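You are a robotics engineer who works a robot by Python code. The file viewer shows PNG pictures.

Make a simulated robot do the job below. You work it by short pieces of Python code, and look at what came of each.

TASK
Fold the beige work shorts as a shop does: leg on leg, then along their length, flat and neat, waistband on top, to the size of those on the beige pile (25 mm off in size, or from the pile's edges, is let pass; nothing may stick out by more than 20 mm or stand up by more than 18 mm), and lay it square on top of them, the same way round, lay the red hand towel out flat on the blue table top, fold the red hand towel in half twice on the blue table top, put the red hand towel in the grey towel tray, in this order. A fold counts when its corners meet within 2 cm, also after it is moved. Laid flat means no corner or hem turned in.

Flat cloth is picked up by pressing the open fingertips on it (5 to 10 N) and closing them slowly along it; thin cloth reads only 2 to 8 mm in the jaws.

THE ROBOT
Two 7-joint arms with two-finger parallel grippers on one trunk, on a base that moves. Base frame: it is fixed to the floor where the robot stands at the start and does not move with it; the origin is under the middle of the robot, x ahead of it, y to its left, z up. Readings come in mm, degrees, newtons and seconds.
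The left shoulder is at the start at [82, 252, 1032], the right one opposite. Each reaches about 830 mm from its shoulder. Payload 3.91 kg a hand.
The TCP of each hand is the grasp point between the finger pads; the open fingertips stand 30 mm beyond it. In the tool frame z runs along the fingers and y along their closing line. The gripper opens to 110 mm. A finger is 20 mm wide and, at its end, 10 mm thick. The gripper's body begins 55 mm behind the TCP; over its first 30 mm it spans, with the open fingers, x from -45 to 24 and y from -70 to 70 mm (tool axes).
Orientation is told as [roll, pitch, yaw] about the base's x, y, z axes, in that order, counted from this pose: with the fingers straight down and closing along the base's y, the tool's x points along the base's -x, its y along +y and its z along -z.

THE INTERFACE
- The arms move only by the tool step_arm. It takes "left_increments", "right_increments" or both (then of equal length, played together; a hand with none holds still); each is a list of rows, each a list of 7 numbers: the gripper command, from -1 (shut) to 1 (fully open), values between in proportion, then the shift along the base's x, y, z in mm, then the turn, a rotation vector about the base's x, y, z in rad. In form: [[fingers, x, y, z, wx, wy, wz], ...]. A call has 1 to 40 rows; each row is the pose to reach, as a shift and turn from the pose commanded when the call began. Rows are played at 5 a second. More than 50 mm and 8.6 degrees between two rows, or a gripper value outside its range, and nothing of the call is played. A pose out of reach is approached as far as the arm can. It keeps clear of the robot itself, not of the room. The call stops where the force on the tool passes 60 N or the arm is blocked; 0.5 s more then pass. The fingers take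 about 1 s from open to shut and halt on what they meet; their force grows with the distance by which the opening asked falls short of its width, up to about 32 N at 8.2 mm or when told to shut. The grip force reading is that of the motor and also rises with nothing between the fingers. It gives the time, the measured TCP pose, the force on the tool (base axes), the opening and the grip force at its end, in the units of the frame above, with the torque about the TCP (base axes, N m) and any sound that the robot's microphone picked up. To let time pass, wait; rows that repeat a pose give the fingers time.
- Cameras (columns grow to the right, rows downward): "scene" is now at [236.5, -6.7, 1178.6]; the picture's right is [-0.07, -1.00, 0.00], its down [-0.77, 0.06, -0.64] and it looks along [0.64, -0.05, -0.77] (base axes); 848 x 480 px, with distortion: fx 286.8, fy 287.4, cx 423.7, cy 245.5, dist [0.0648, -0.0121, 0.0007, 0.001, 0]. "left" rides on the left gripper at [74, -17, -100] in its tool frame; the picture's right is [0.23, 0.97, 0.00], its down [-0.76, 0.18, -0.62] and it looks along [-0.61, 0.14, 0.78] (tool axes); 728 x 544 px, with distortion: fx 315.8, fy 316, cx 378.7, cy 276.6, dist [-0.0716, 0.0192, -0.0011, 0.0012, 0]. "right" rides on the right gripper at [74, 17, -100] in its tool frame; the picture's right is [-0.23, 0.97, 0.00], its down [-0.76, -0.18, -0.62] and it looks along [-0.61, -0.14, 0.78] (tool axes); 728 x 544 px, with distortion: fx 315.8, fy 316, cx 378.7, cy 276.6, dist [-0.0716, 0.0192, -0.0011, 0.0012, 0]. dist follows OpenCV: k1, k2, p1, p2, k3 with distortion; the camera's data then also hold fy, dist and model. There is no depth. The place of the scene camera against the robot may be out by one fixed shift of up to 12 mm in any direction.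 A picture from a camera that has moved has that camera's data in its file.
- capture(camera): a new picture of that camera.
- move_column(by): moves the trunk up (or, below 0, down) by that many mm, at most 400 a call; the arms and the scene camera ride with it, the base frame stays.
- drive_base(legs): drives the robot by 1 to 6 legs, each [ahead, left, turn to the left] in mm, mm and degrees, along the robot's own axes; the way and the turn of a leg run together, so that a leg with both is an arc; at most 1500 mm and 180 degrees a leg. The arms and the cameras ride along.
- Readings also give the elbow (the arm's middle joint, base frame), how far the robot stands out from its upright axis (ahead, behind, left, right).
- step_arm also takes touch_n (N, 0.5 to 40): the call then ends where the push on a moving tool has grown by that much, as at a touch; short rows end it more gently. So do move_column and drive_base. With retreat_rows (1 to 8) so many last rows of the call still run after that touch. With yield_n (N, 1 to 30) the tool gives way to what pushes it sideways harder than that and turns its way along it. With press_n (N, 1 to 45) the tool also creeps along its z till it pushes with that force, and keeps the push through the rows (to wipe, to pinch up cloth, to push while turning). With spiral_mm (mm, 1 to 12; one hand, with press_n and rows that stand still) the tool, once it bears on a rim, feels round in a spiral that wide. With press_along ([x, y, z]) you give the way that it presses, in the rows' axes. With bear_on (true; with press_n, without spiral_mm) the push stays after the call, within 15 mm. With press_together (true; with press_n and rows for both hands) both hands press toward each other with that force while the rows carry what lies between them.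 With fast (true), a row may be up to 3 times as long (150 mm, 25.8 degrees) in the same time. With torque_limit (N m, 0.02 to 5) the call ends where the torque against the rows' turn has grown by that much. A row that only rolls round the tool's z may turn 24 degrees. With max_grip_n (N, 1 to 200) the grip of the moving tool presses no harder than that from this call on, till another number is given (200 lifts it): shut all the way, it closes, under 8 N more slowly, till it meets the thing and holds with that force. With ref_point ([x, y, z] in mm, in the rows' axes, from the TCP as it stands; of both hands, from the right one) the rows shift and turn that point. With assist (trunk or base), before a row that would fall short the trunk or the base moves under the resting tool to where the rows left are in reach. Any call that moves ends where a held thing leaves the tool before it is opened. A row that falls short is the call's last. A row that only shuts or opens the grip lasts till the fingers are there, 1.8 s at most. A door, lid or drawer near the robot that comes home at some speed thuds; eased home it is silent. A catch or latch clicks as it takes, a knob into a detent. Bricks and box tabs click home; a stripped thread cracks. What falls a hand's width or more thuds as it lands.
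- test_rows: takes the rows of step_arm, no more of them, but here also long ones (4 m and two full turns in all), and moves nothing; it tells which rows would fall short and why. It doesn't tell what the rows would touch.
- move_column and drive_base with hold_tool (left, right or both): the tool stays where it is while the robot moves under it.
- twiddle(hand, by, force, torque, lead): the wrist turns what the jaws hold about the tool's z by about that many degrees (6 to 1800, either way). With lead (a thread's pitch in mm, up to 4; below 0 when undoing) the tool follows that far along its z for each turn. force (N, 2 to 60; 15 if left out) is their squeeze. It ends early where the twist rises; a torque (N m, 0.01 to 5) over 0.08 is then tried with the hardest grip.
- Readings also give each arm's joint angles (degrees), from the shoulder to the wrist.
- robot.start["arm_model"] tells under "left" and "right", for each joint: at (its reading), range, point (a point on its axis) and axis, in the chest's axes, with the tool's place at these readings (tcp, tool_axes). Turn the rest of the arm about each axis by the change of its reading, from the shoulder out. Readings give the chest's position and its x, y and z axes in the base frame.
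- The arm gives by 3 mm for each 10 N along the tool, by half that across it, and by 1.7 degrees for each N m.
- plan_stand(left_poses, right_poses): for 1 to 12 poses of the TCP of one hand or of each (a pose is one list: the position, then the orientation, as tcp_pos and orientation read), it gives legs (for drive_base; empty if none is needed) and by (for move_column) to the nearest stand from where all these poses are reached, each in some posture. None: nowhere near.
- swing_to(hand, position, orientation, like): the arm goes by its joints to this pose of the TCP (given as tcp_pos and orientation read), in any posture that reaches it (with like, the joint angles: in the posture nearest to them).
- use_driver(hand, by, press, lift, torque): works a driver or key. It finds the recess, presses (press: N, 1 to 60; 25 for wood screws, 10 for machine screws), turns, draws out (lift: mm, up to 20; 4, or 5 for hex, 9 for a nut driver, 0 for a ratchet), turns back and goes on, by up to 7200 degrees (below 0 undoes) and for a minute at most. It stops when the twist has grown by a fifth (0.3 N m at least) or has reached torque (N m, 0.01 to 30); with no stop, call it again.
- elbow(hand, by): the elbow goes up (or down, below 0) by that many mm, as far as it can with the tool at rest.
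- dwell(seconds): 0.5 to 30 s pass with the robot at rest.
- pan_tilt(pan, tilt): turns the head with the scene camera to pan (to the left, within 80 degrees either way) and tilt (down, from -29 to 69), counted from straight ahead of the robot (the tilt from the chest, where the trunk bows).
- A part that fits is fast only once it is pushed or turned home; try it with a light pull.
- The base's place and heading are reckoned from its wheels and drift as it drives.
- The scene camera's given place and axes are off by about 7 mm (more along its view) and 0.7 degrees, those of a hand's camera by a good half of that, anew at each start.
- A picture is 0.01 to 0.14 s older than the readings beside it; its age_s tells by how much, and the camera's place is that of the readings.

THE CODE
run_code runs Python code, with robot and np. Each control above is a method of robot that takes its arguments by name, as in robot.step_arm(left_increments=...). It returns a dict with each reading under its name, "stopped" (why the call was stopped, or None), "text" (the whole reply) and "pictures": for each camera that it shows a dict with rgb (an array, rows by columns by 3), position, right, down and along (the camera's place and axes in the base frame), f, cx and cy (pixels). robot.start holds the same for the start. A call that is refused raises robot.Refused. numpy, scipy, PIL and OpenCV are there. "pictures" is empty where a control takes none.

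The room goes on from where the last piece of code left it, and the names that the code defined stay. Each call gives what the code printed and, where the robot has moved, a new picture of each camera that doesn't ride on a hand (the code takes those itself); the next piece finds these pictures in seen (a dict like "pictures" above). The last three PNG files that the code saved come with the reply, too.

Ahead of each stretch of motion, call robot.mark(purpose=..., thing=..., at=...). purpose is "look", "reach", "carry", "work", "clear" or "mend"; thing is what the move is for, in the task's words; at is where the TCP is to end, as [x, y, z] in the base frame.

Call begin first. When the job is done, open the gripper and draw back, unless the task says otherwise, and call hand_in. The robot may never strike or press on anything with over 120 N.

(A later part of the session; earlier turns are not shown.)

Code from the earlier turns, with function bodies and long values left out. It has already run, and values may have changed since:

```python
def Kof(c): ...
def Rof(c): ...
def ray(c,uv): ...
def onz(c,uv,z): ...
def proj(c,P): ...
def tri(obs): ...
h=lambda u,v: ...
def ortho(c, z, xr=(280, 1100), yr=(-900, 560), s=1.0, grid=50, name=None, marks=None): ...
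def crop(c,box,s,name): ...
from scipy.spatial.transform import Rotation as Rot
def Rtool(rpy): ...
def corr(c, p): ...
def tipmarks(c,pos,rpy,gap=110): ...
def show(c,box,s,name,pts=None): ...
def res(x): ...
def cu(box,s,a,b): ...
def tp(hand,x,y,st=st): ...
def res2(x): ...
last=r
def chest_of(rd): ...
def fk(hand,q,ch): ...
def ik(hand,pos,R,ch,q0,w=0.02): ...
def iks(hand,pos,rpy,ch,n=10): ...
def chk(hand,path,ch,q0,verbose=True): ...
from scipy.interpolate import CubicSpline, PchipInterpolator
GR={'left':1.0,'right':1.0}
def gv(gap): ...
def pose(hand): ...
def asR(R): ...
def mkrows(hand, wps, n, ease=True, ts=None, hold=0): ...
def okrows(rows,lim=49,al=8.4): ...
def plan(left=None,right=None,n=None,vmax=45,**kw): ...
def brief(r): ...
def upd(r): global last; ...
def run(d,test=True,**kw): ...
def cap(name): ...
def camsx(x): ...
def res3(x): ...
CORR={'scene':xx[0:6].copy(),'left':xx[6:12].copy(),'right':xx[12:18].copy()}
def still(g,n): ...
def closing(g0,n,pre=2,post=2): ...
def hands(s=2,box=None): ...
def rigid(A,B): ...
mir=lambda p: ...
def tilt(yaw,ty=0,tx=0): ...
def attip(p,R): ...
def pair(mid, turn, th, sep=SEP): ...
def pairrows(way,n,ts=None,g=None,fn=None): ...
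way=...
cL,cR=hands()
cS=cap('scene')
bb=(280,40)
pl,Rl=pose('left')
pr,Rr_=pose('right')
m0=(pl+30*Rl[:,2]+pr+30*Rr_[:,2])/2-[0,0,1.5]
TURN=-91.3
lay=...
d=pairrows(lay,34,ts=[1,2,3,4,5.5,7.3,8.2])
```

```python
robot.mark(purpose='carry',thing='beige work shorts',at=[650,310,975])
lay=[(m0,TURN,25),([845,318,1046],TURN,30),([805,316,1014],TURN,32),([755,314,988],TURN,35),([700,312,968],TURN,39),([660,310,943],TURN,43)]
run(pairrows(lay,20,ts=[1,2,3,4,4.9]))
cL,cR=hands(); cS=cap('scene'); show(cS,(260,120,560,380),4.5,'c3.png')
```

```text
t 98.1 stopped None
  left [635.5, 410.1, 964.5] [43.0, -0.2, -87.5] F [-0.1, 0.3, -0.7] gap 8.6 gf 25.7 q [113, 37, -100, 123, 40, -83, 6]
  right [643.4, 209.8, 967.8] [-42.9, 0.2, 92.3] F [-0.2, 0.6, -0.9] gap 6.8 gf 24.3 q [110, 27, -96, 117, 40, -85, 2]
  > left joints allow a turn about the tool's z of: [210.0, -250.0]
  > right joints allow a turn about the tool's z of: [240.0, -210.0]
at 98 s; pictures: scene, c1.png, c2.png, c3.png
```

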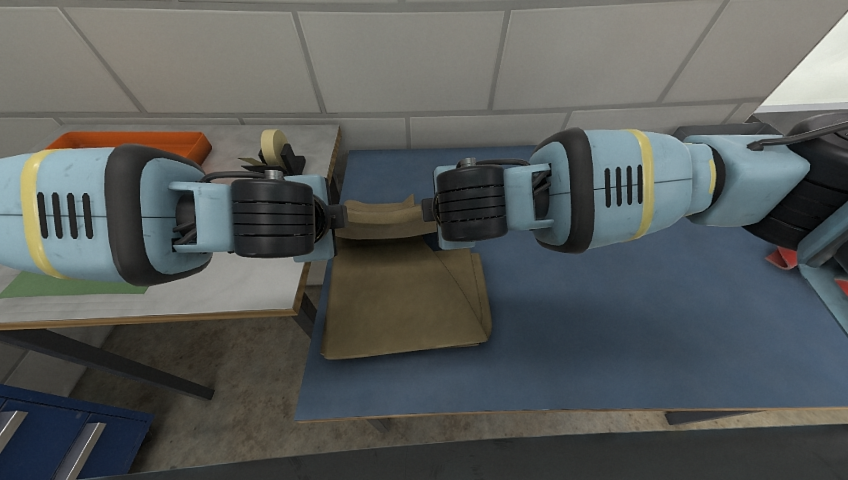

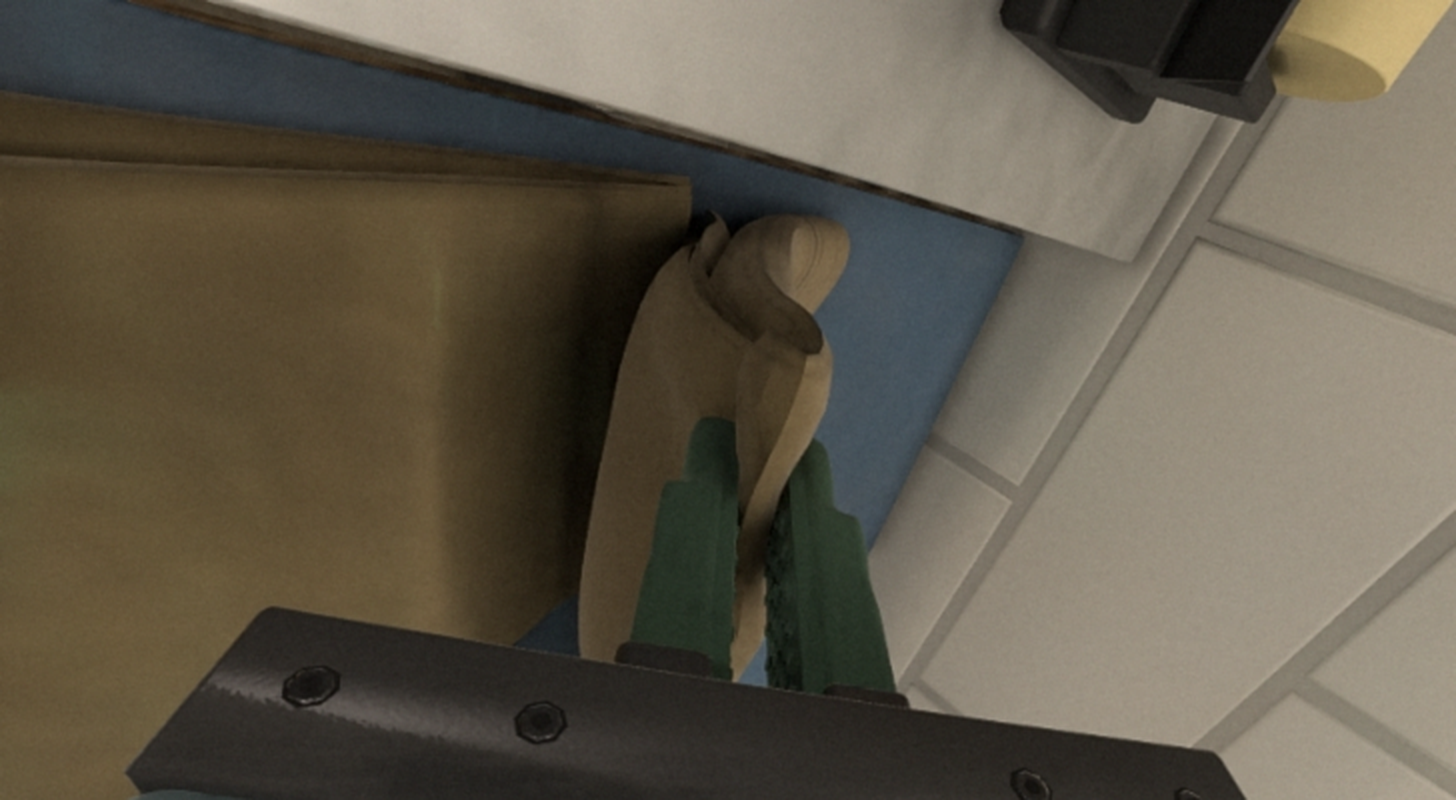

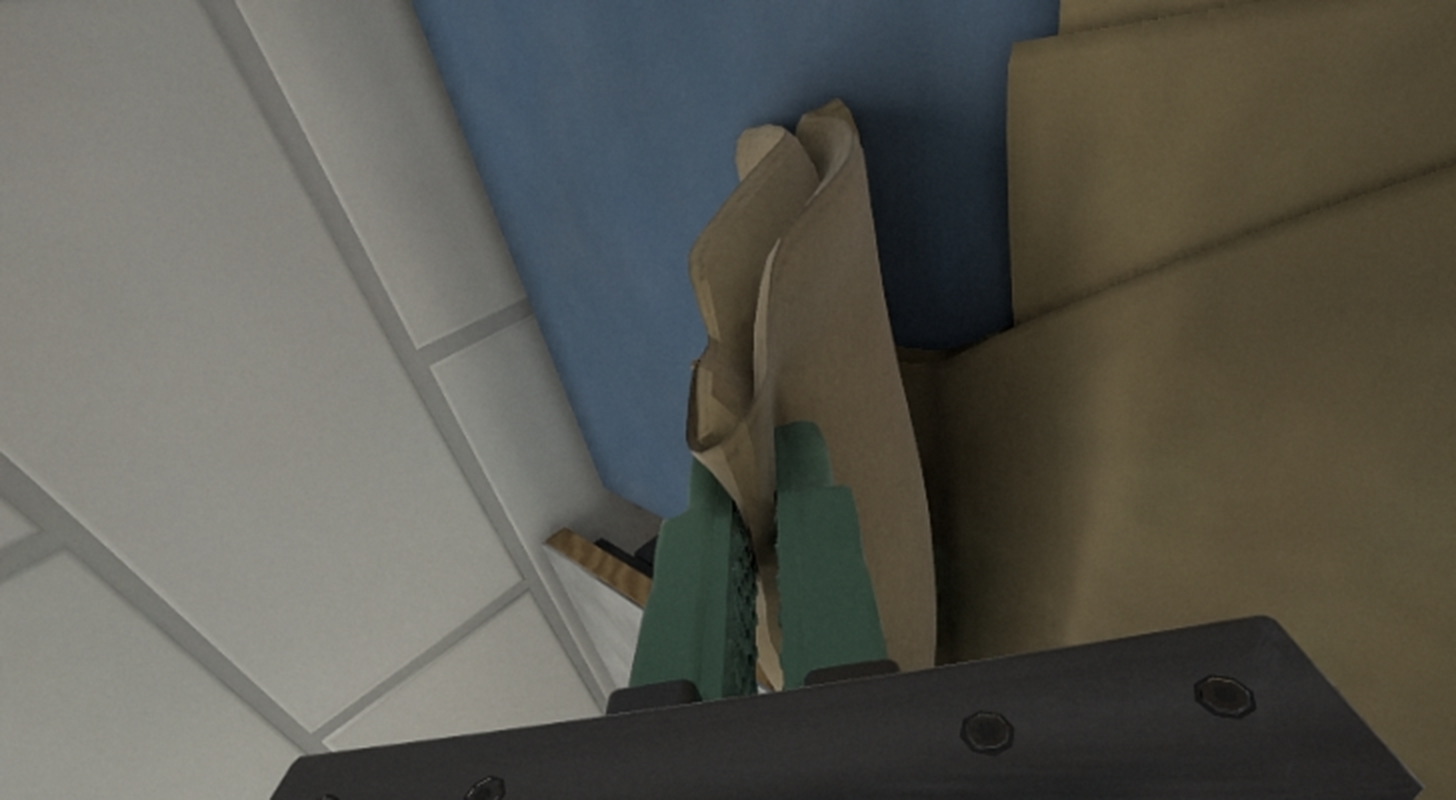

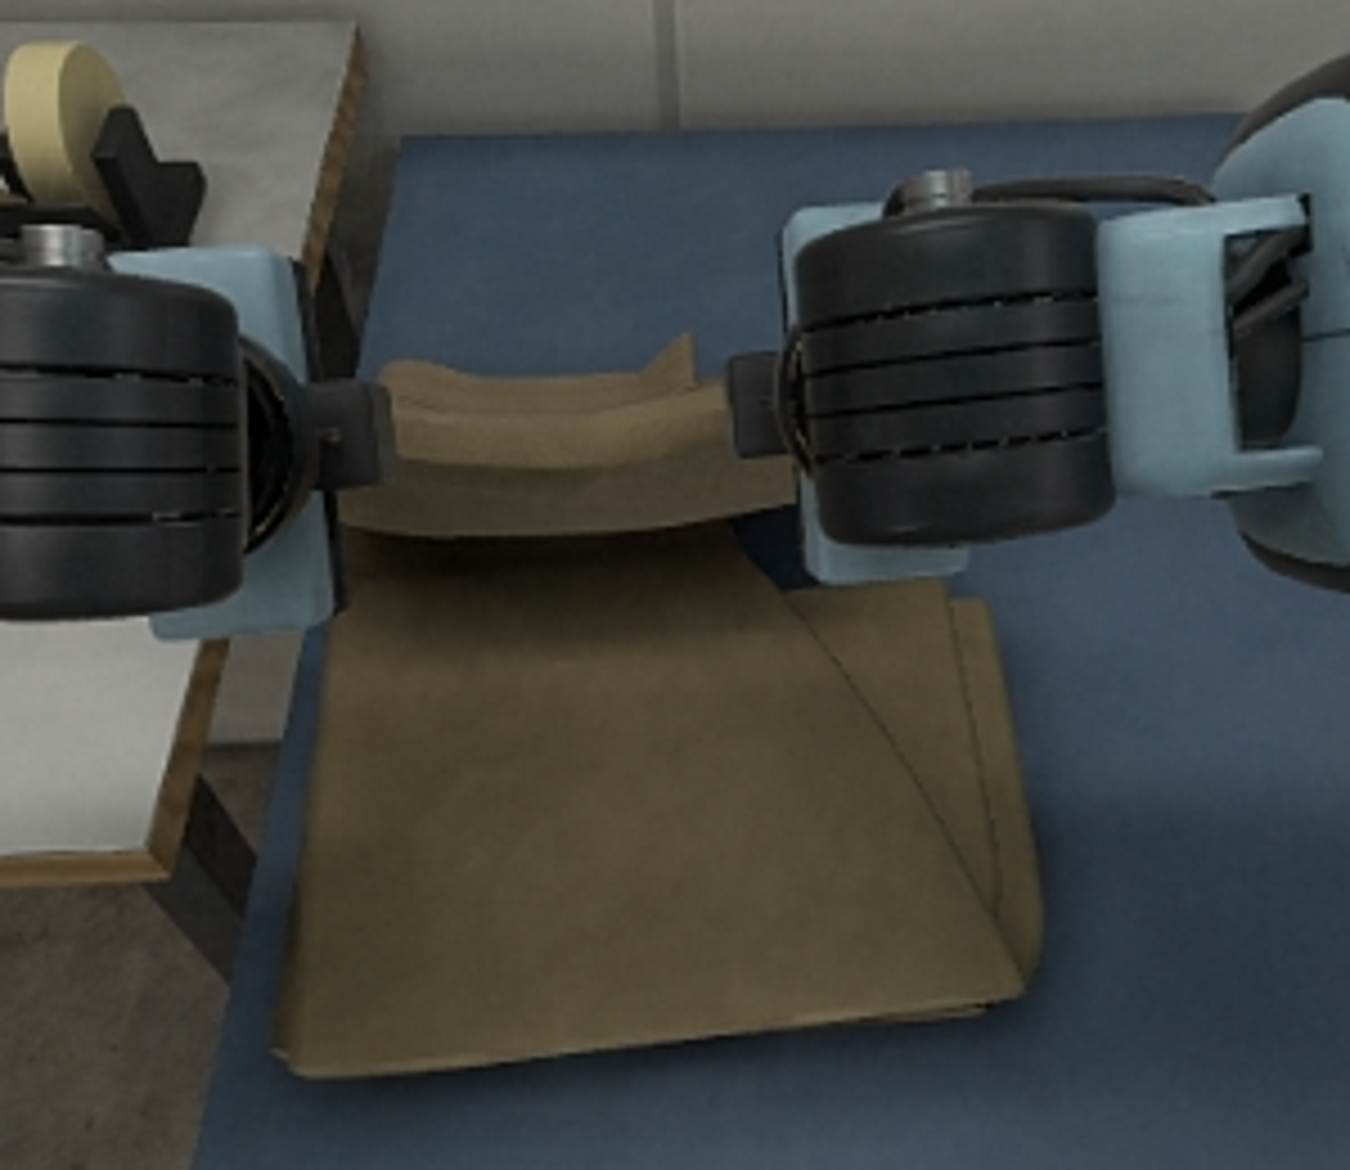

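```python
robot.mark(purpose='carry',thing='beige work shorts',at=[490,305,865])
lay=[([660,310,943],TURN,43),([600,308,908],TURN,48),([550,306,872],TURN,54),([515,305,850],TURN,58)]
run(pairrows(lay,14,ts=[1,2,2.8]))
cL,cR=hands(); cS=cap('scene'); show(cS,(260,160,560,420),4.5,'c3.png'); print(last['left_elbow'],last['right_elbow'])
```

```text
t 101.3 stopped None
  left [485.6, 403.2, 866.3] [57.9, 0.1, -87.8] F [0.7, 0.9, 0.1] gap 8.6 gf 25.4 q [95, 28, -123, 139, -2, -111, 29]
  right [493.8, 204.4, 869.4] [-57.8, -0.2, 92.6] F [0.5, 0.1, 0.1] gap 6.8 gf 23.5 q [94, 21, -118, 135, 0, -108, 24]
  > left joints allow a turn about the tool's z of: [240.0, -230.0]
  > right joints allow a turn about the tool's z of: [230.0, -240.0]
[461.0, 662.1, 1048.0] [468.9, -71.0, 1038.1]
at 102 s; pictures: scene, c1.png, c2.png, c3.png
```

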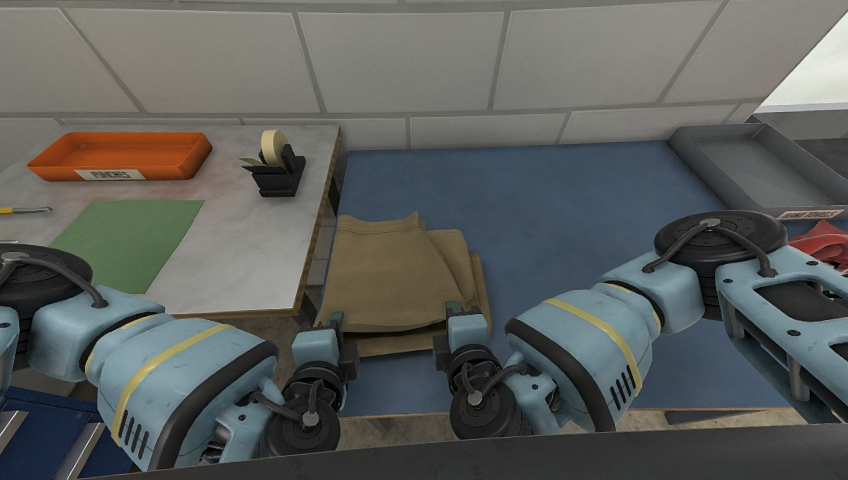

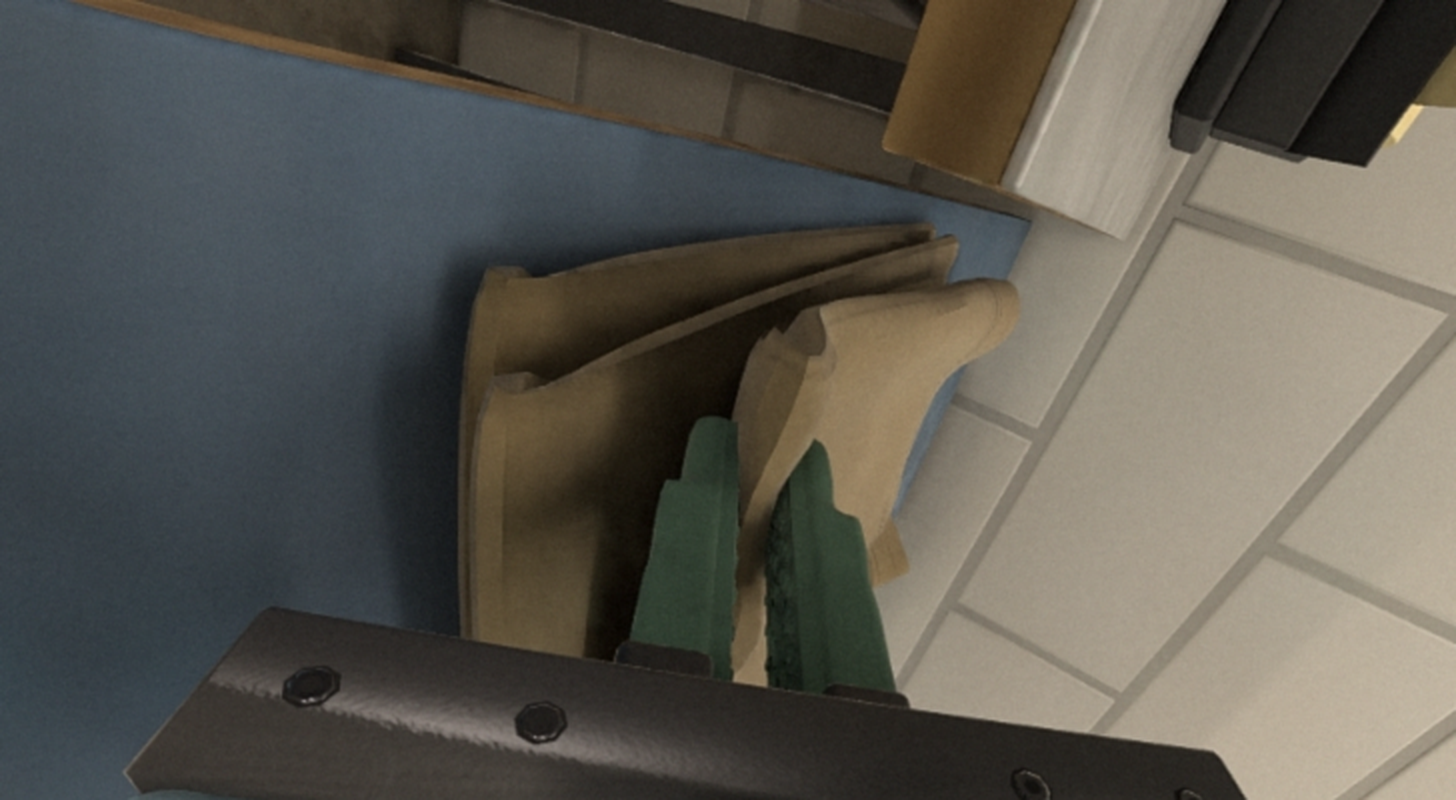

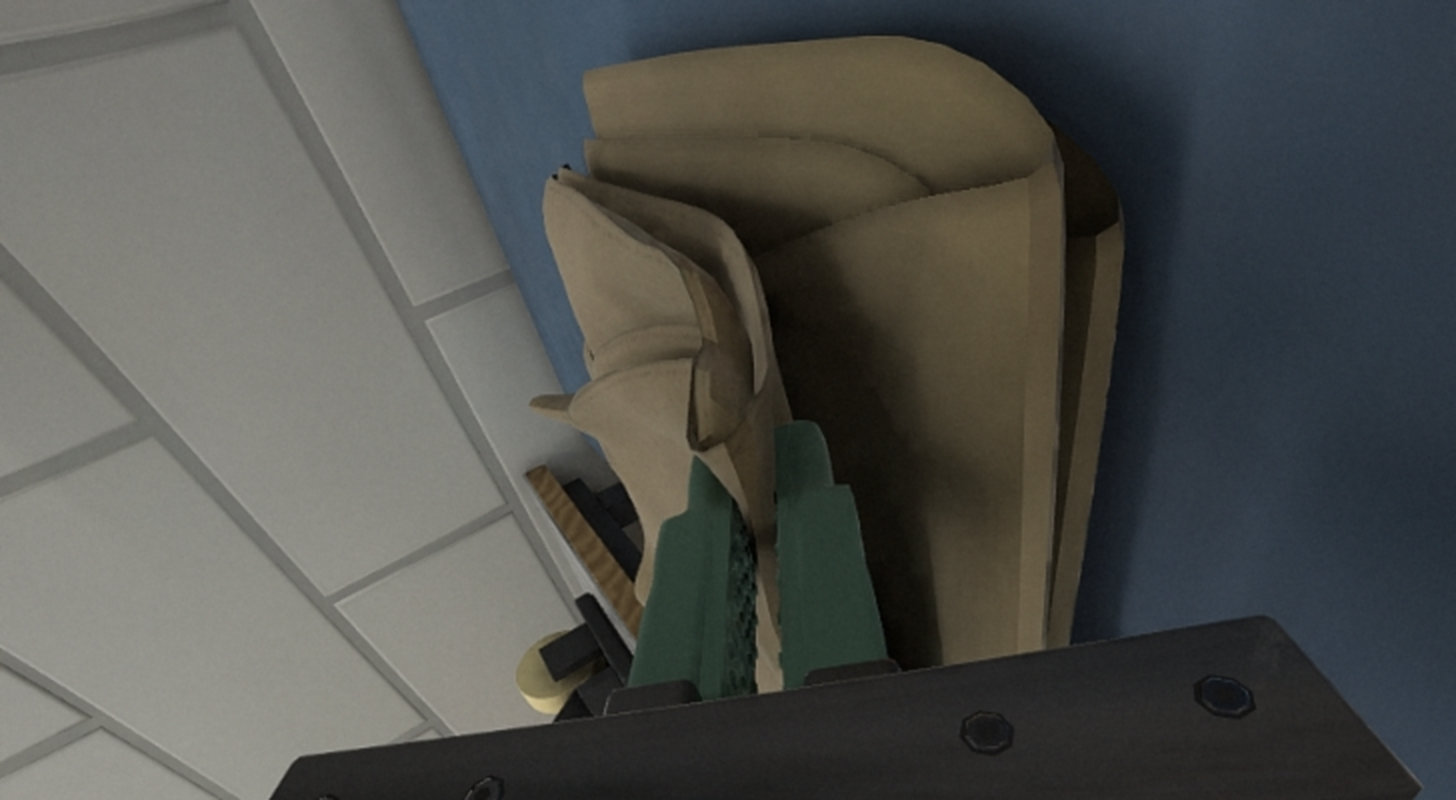

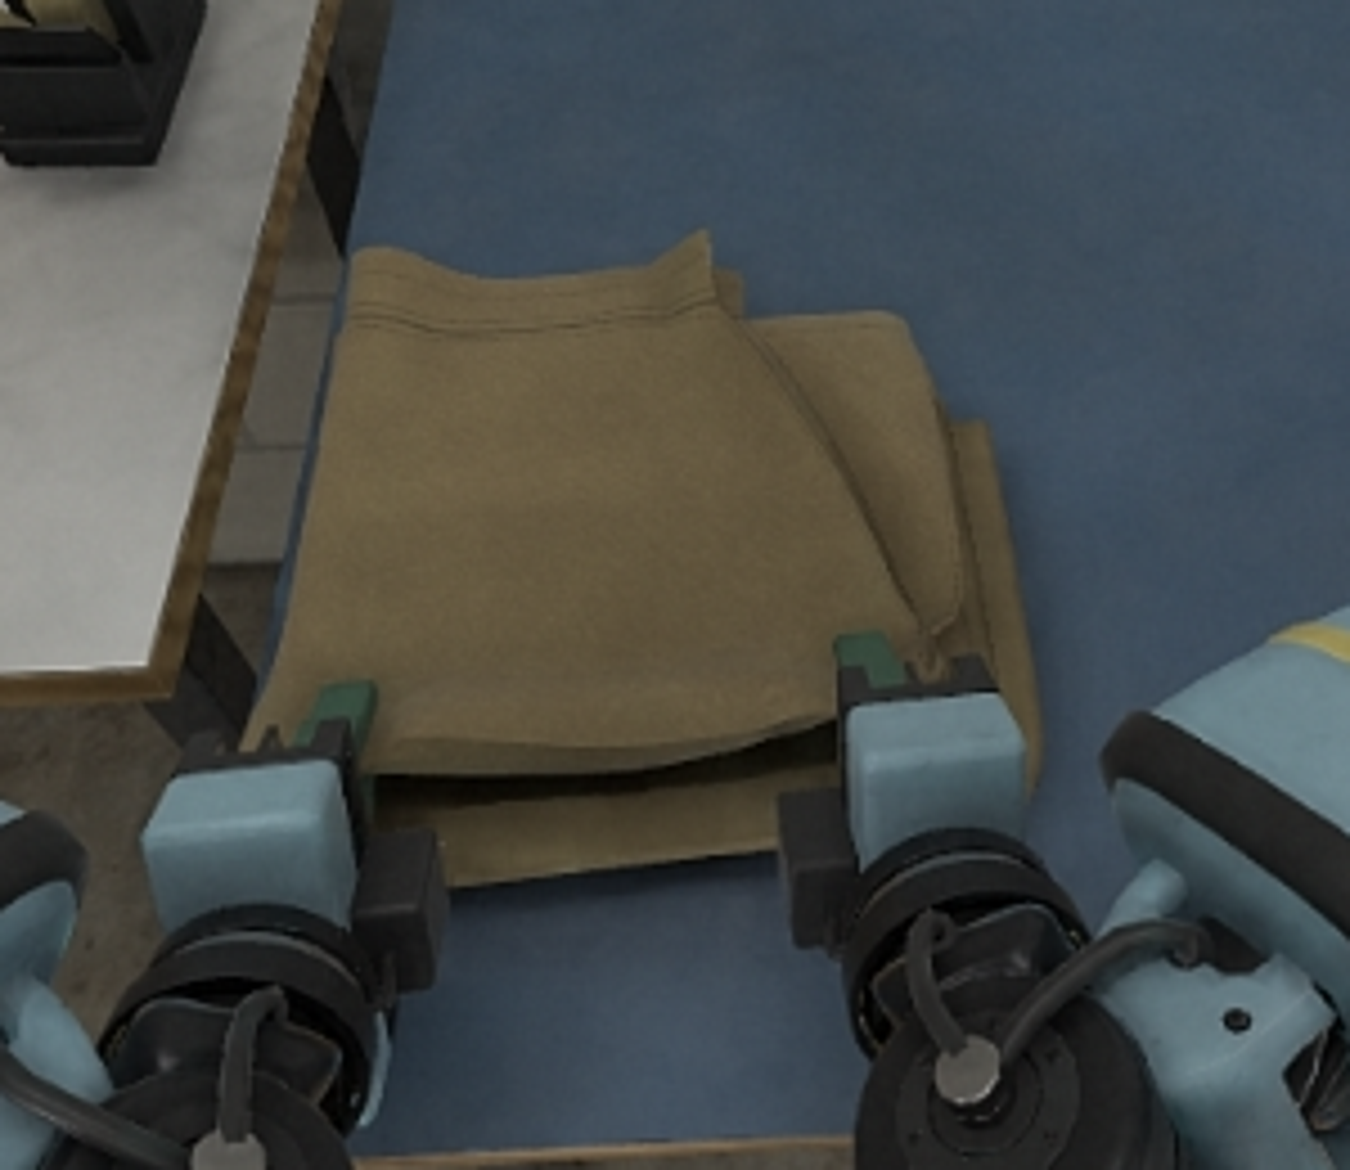

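```python
pile=[(722,442),(465,432),(454,410),(464,157),(663,152),(660,230),(729,252),(648,134),(480,140),(466,436)]
ortho(cS,832,xr=(380,850),yr=(0,560),name='o_s.png',s=2.2,grid=20,marks=pile);
bb=(260,160)
print('hem outer',tri([(cR,h(552,178)),(cS,cu(bb,4.5,903,315))]))
print('waist tab',tri([(cR,h(530,402)),(cS,cu(bb,4.5,706,230)),(cL,h(908,570))]))
print('waist centre',tri([(cL,h(1012,282)),(cS,cu(bb,4.5,355,252))]))
print('pile top nl',tri([(cL,h(496,378)),(corr(robot.capture(camera='scene')['pictures']['scene'],CORR['scene']),proj(cS,[460,428,826])[0])]))
for z in (815,826,835): print(z,'pile top nl',onz(cL,h(496,378),z),'pile low nl',onz(cL,h(486,269),z),'pile wl',onz(cL,h(957,238),z),'pile nr',onz(cR,h(1060,150),z),'hem',onz(cR,h(585,141),z))
```

```text
hem outer (array([718.5, 159.8, 822.3]), [2.4, 2.4])
waist tab (array([741.3, 256.1, 868.4]), [3.6, 3.6, 0.3])
waist centre (array([753.2, 430.9, 850.1]), [0.1, 0.1])
pile top nl (array([458.9, 427.5, 824.9]), [1.5, 1.5])
815 pile top nl [465.5 421.3 815. ] pile low nl [463. 441. 815.] pile wl [752.2 441.2 815. ] pile nr [476.2 148.6 815. ] hem [685.  145.9 815. ]
826 pile top nl [456.3 427.8 826. ] pile low nl [454.1 445.1 826. ] pile wl [707.6 445.2 826. ] pile nr [468.1 145.9 826. ] hem [652.  143.5 826. ]
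835 pile top nl [448.7 433.1 835. ] pile low nl [446.8 448.4 835. ] pile wl [671.1 448.6 835. ] pile nr [461.5 143.6 835. ] hem [624.9 141.5 835. ]
at 102 s; pictures: o_s.png
```

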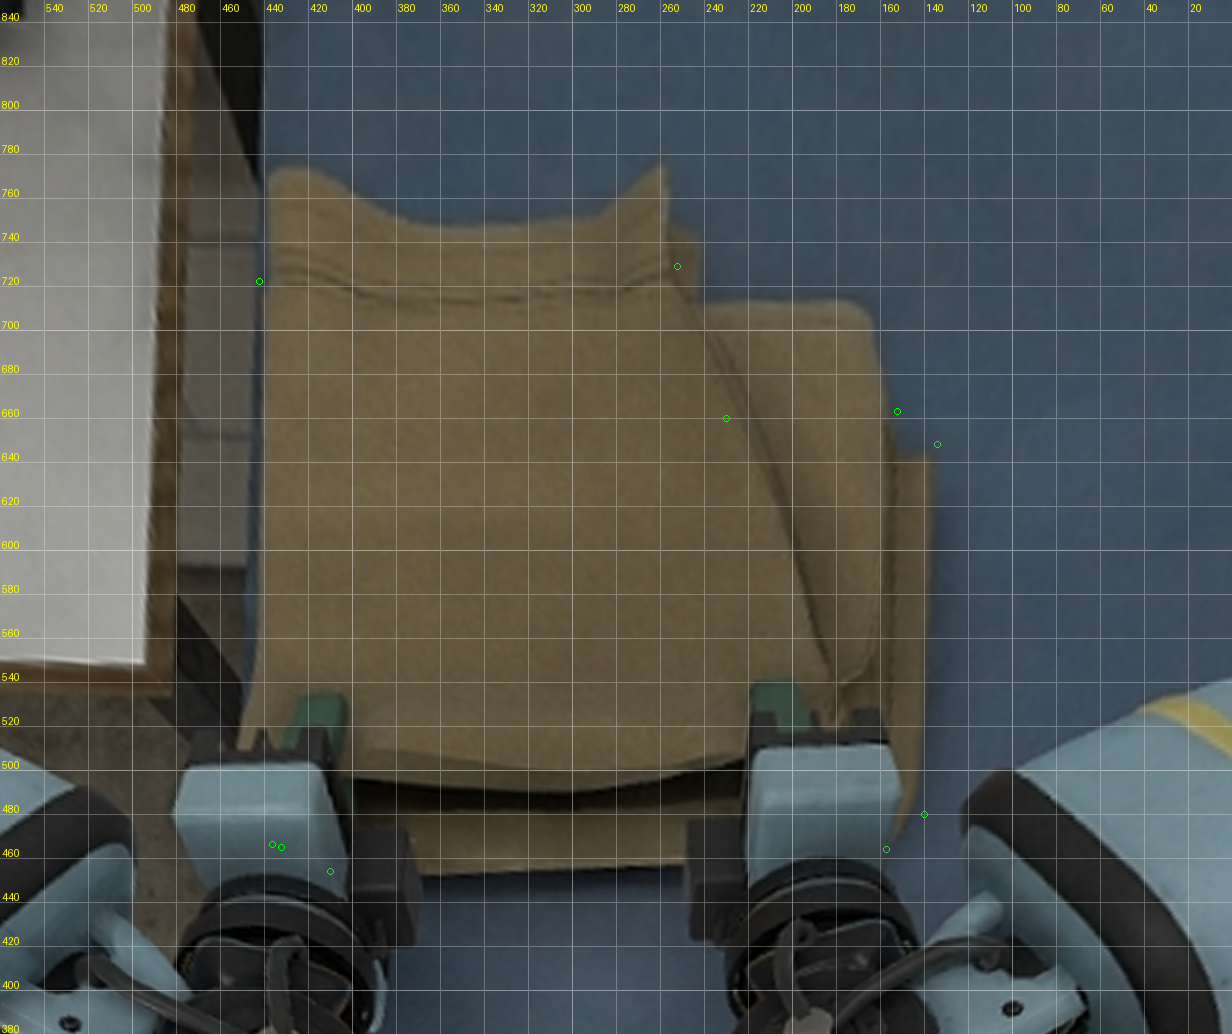

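```python
lay=[([515,304,850],TURN,58),([498,303,845],TURN,56),([489,302,841],TURN,55)]
d=pairrows(lay,6,ts=[2,3])
robot.mark(purpose='carry',thing='beige work shorts',at=[464,302,858])
run(d)
cL,cR=hands(); cS=cap('scene'); ortho(cS,835,xr=(380,850),yr=(0,560),name='o_s.png',s=2.2,grid=20,marks=pile);
```

```text
t 103.4 stopped None
  left [462.2, 401.2, 859.8] [56.0, 0.2, -87.6] F [4.1, 1.2, 6.1] gap 8.6 gf 25.2 q [92, 26, -123, 141, -3, -114, 30]
  right [468.9, 201.3, 861.0] [-55.4, 0.0, 92.0] F [1.8, 0.4, 1.5] gap 7.0 gf 24.6 q [92, 20, -119, 137, 0, -112, 26]
  > left joints allow a turn about the tool's z of: [240.0, -220.0]
  > right joints allow a turn about the tool's z of: [220.0, -250.0]
at 103 s; pictures: scene, c1.png, c2.png, o_s.png
```

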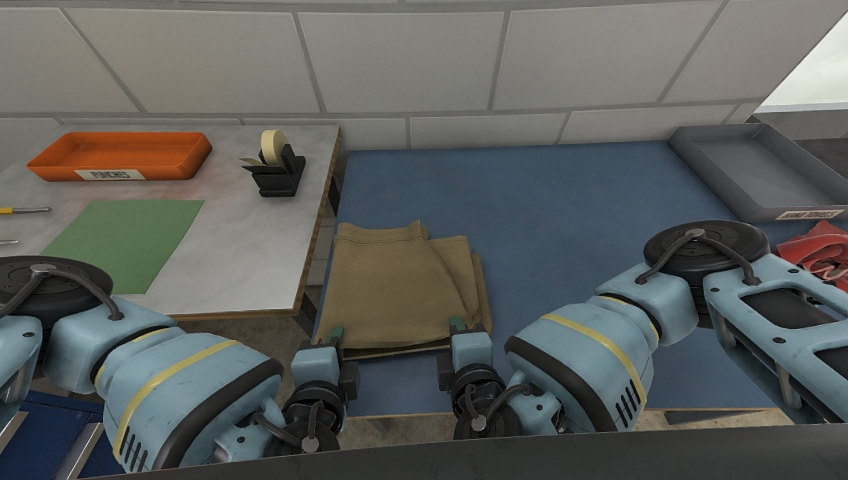

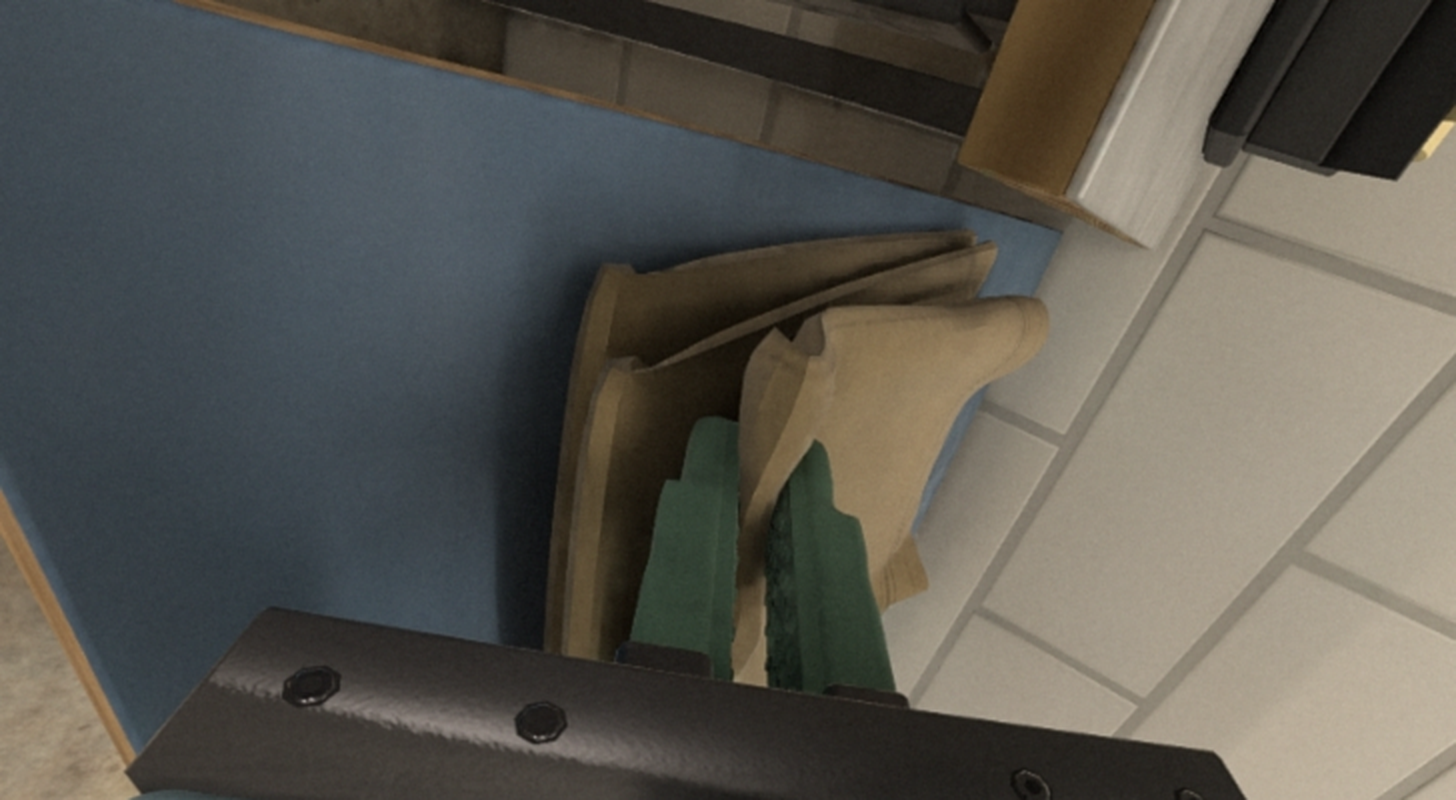

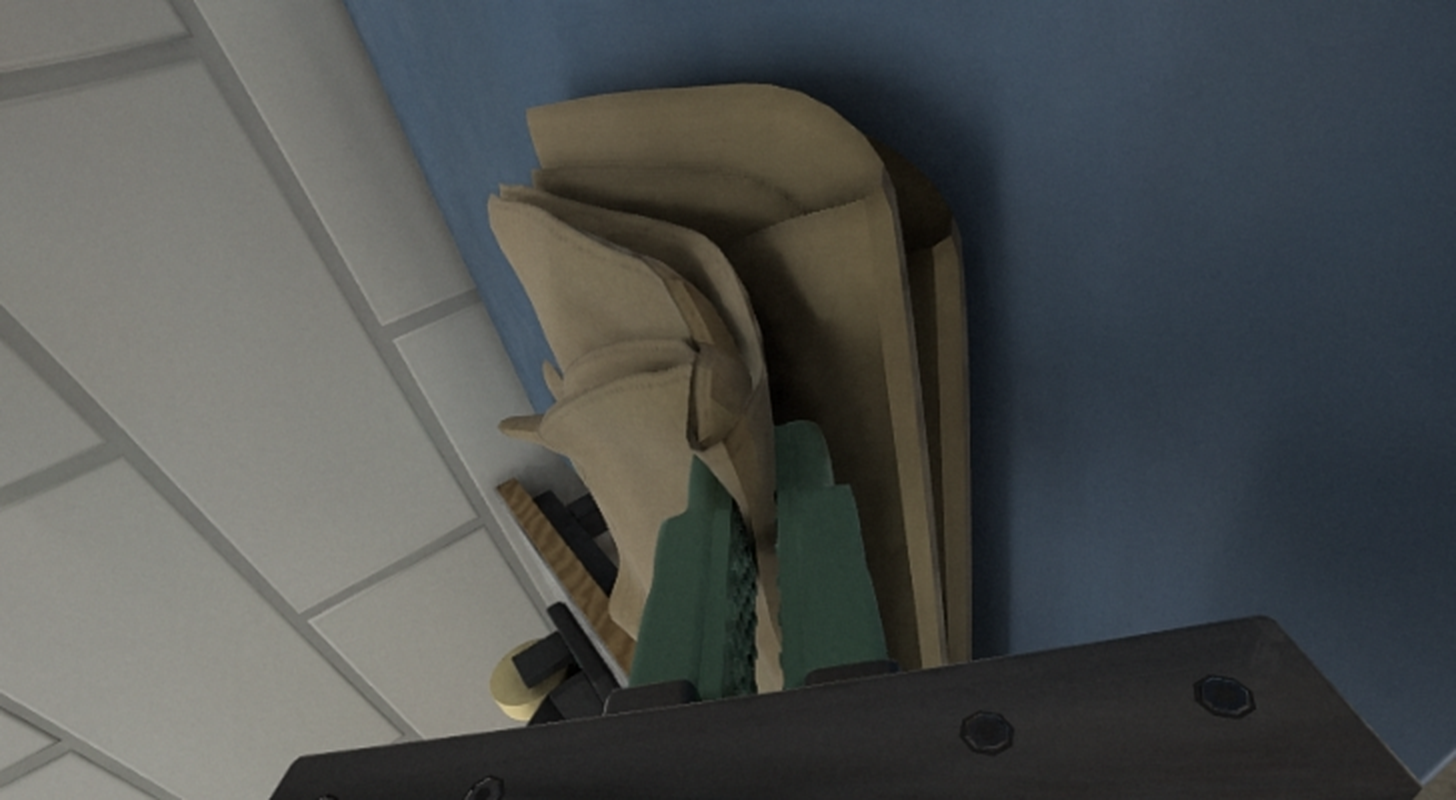

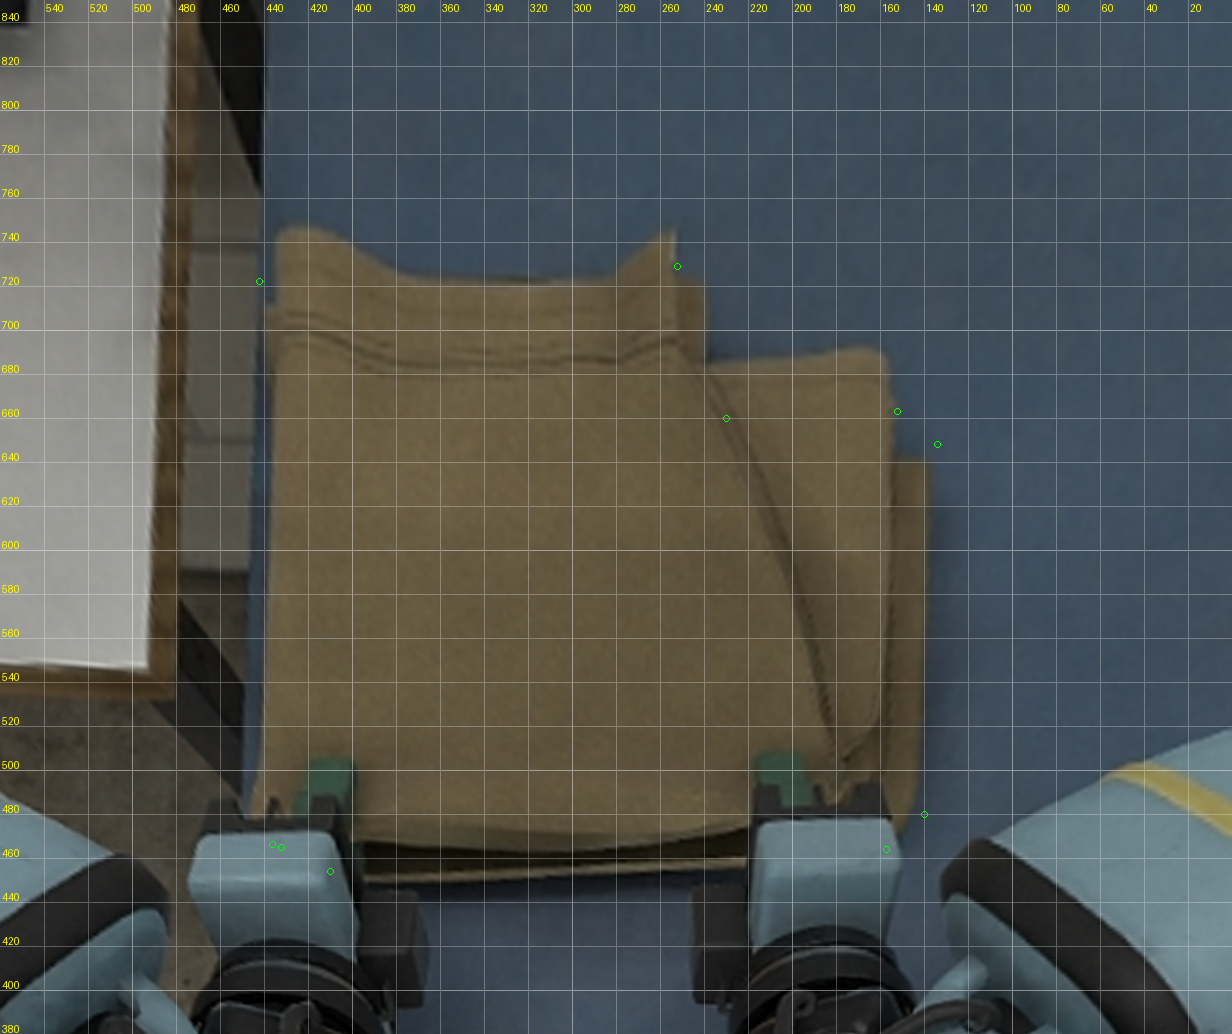

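```python
robot.mark(purpose='clear',thing='beige work shorts',at=[405,302,872])
gl=gv(24)
rows=[[-1,0,0,3,0,0,0],[gv(16),-2,0,8,0,0,0],[gl,-4,0,11,0,0,0]]
rr=[[-1,0,0,1,0,0,0],[gv(15),-2,0,6,0,0,0],[gv(22),-4,0,9,0,0,0]]
run({'left_increments':rows,'right_increments':rr},test=False)
upd(robot.drive_base(legs=[[-50,0,0]]))
cL,cR=hands(); cS=cap('scene'); ortho(cS,838,xr=(380,850),yr=(0,560),name='o_s.png',s=2.2,grid=20,marks=pile);
```

```text
t 105.0 stopped None
  left [456.4, 401.4, 868.9] [55.0, 0.3, -88.0] F [-0.4, 0.6, -0.1] gap 23.8 gf 0.1 q [86, 30, -116, 143, -6, -115, 21]
  right [464.4, 201.0, 870.2] [-55.2, -0.1, 91.9] F [-0.3, 0.4, 0.0] gap 22.7 gf 0.3 q [92, 20, -118, 138, 1, -113, 26]
  > left joints allow a turn about the tool's z of: [190.0, -220.0]
  > right joints allow a turn about the tool's z of: [220.0, -140.0]
t 106.4 stopped None
  left [405.8, 401.7, 869.0] [55.0, 0.3, -88.0] F [-0.5, 0.7, -0.4] gap 23.8 gf 0.1 q [86, 30, -116, 143, -6, -115, 21]
  right [413.7, 201.2, 869.5] [-55.2, -0.1, 91.9] F [-0.3, 0.4, 0.2] gap 22.7 gf 0.0 q [92, 20, -118, 138, 1, -113, 26]
at 106 s; pictures: scene, c1.png, c2.png, o_s.png
```

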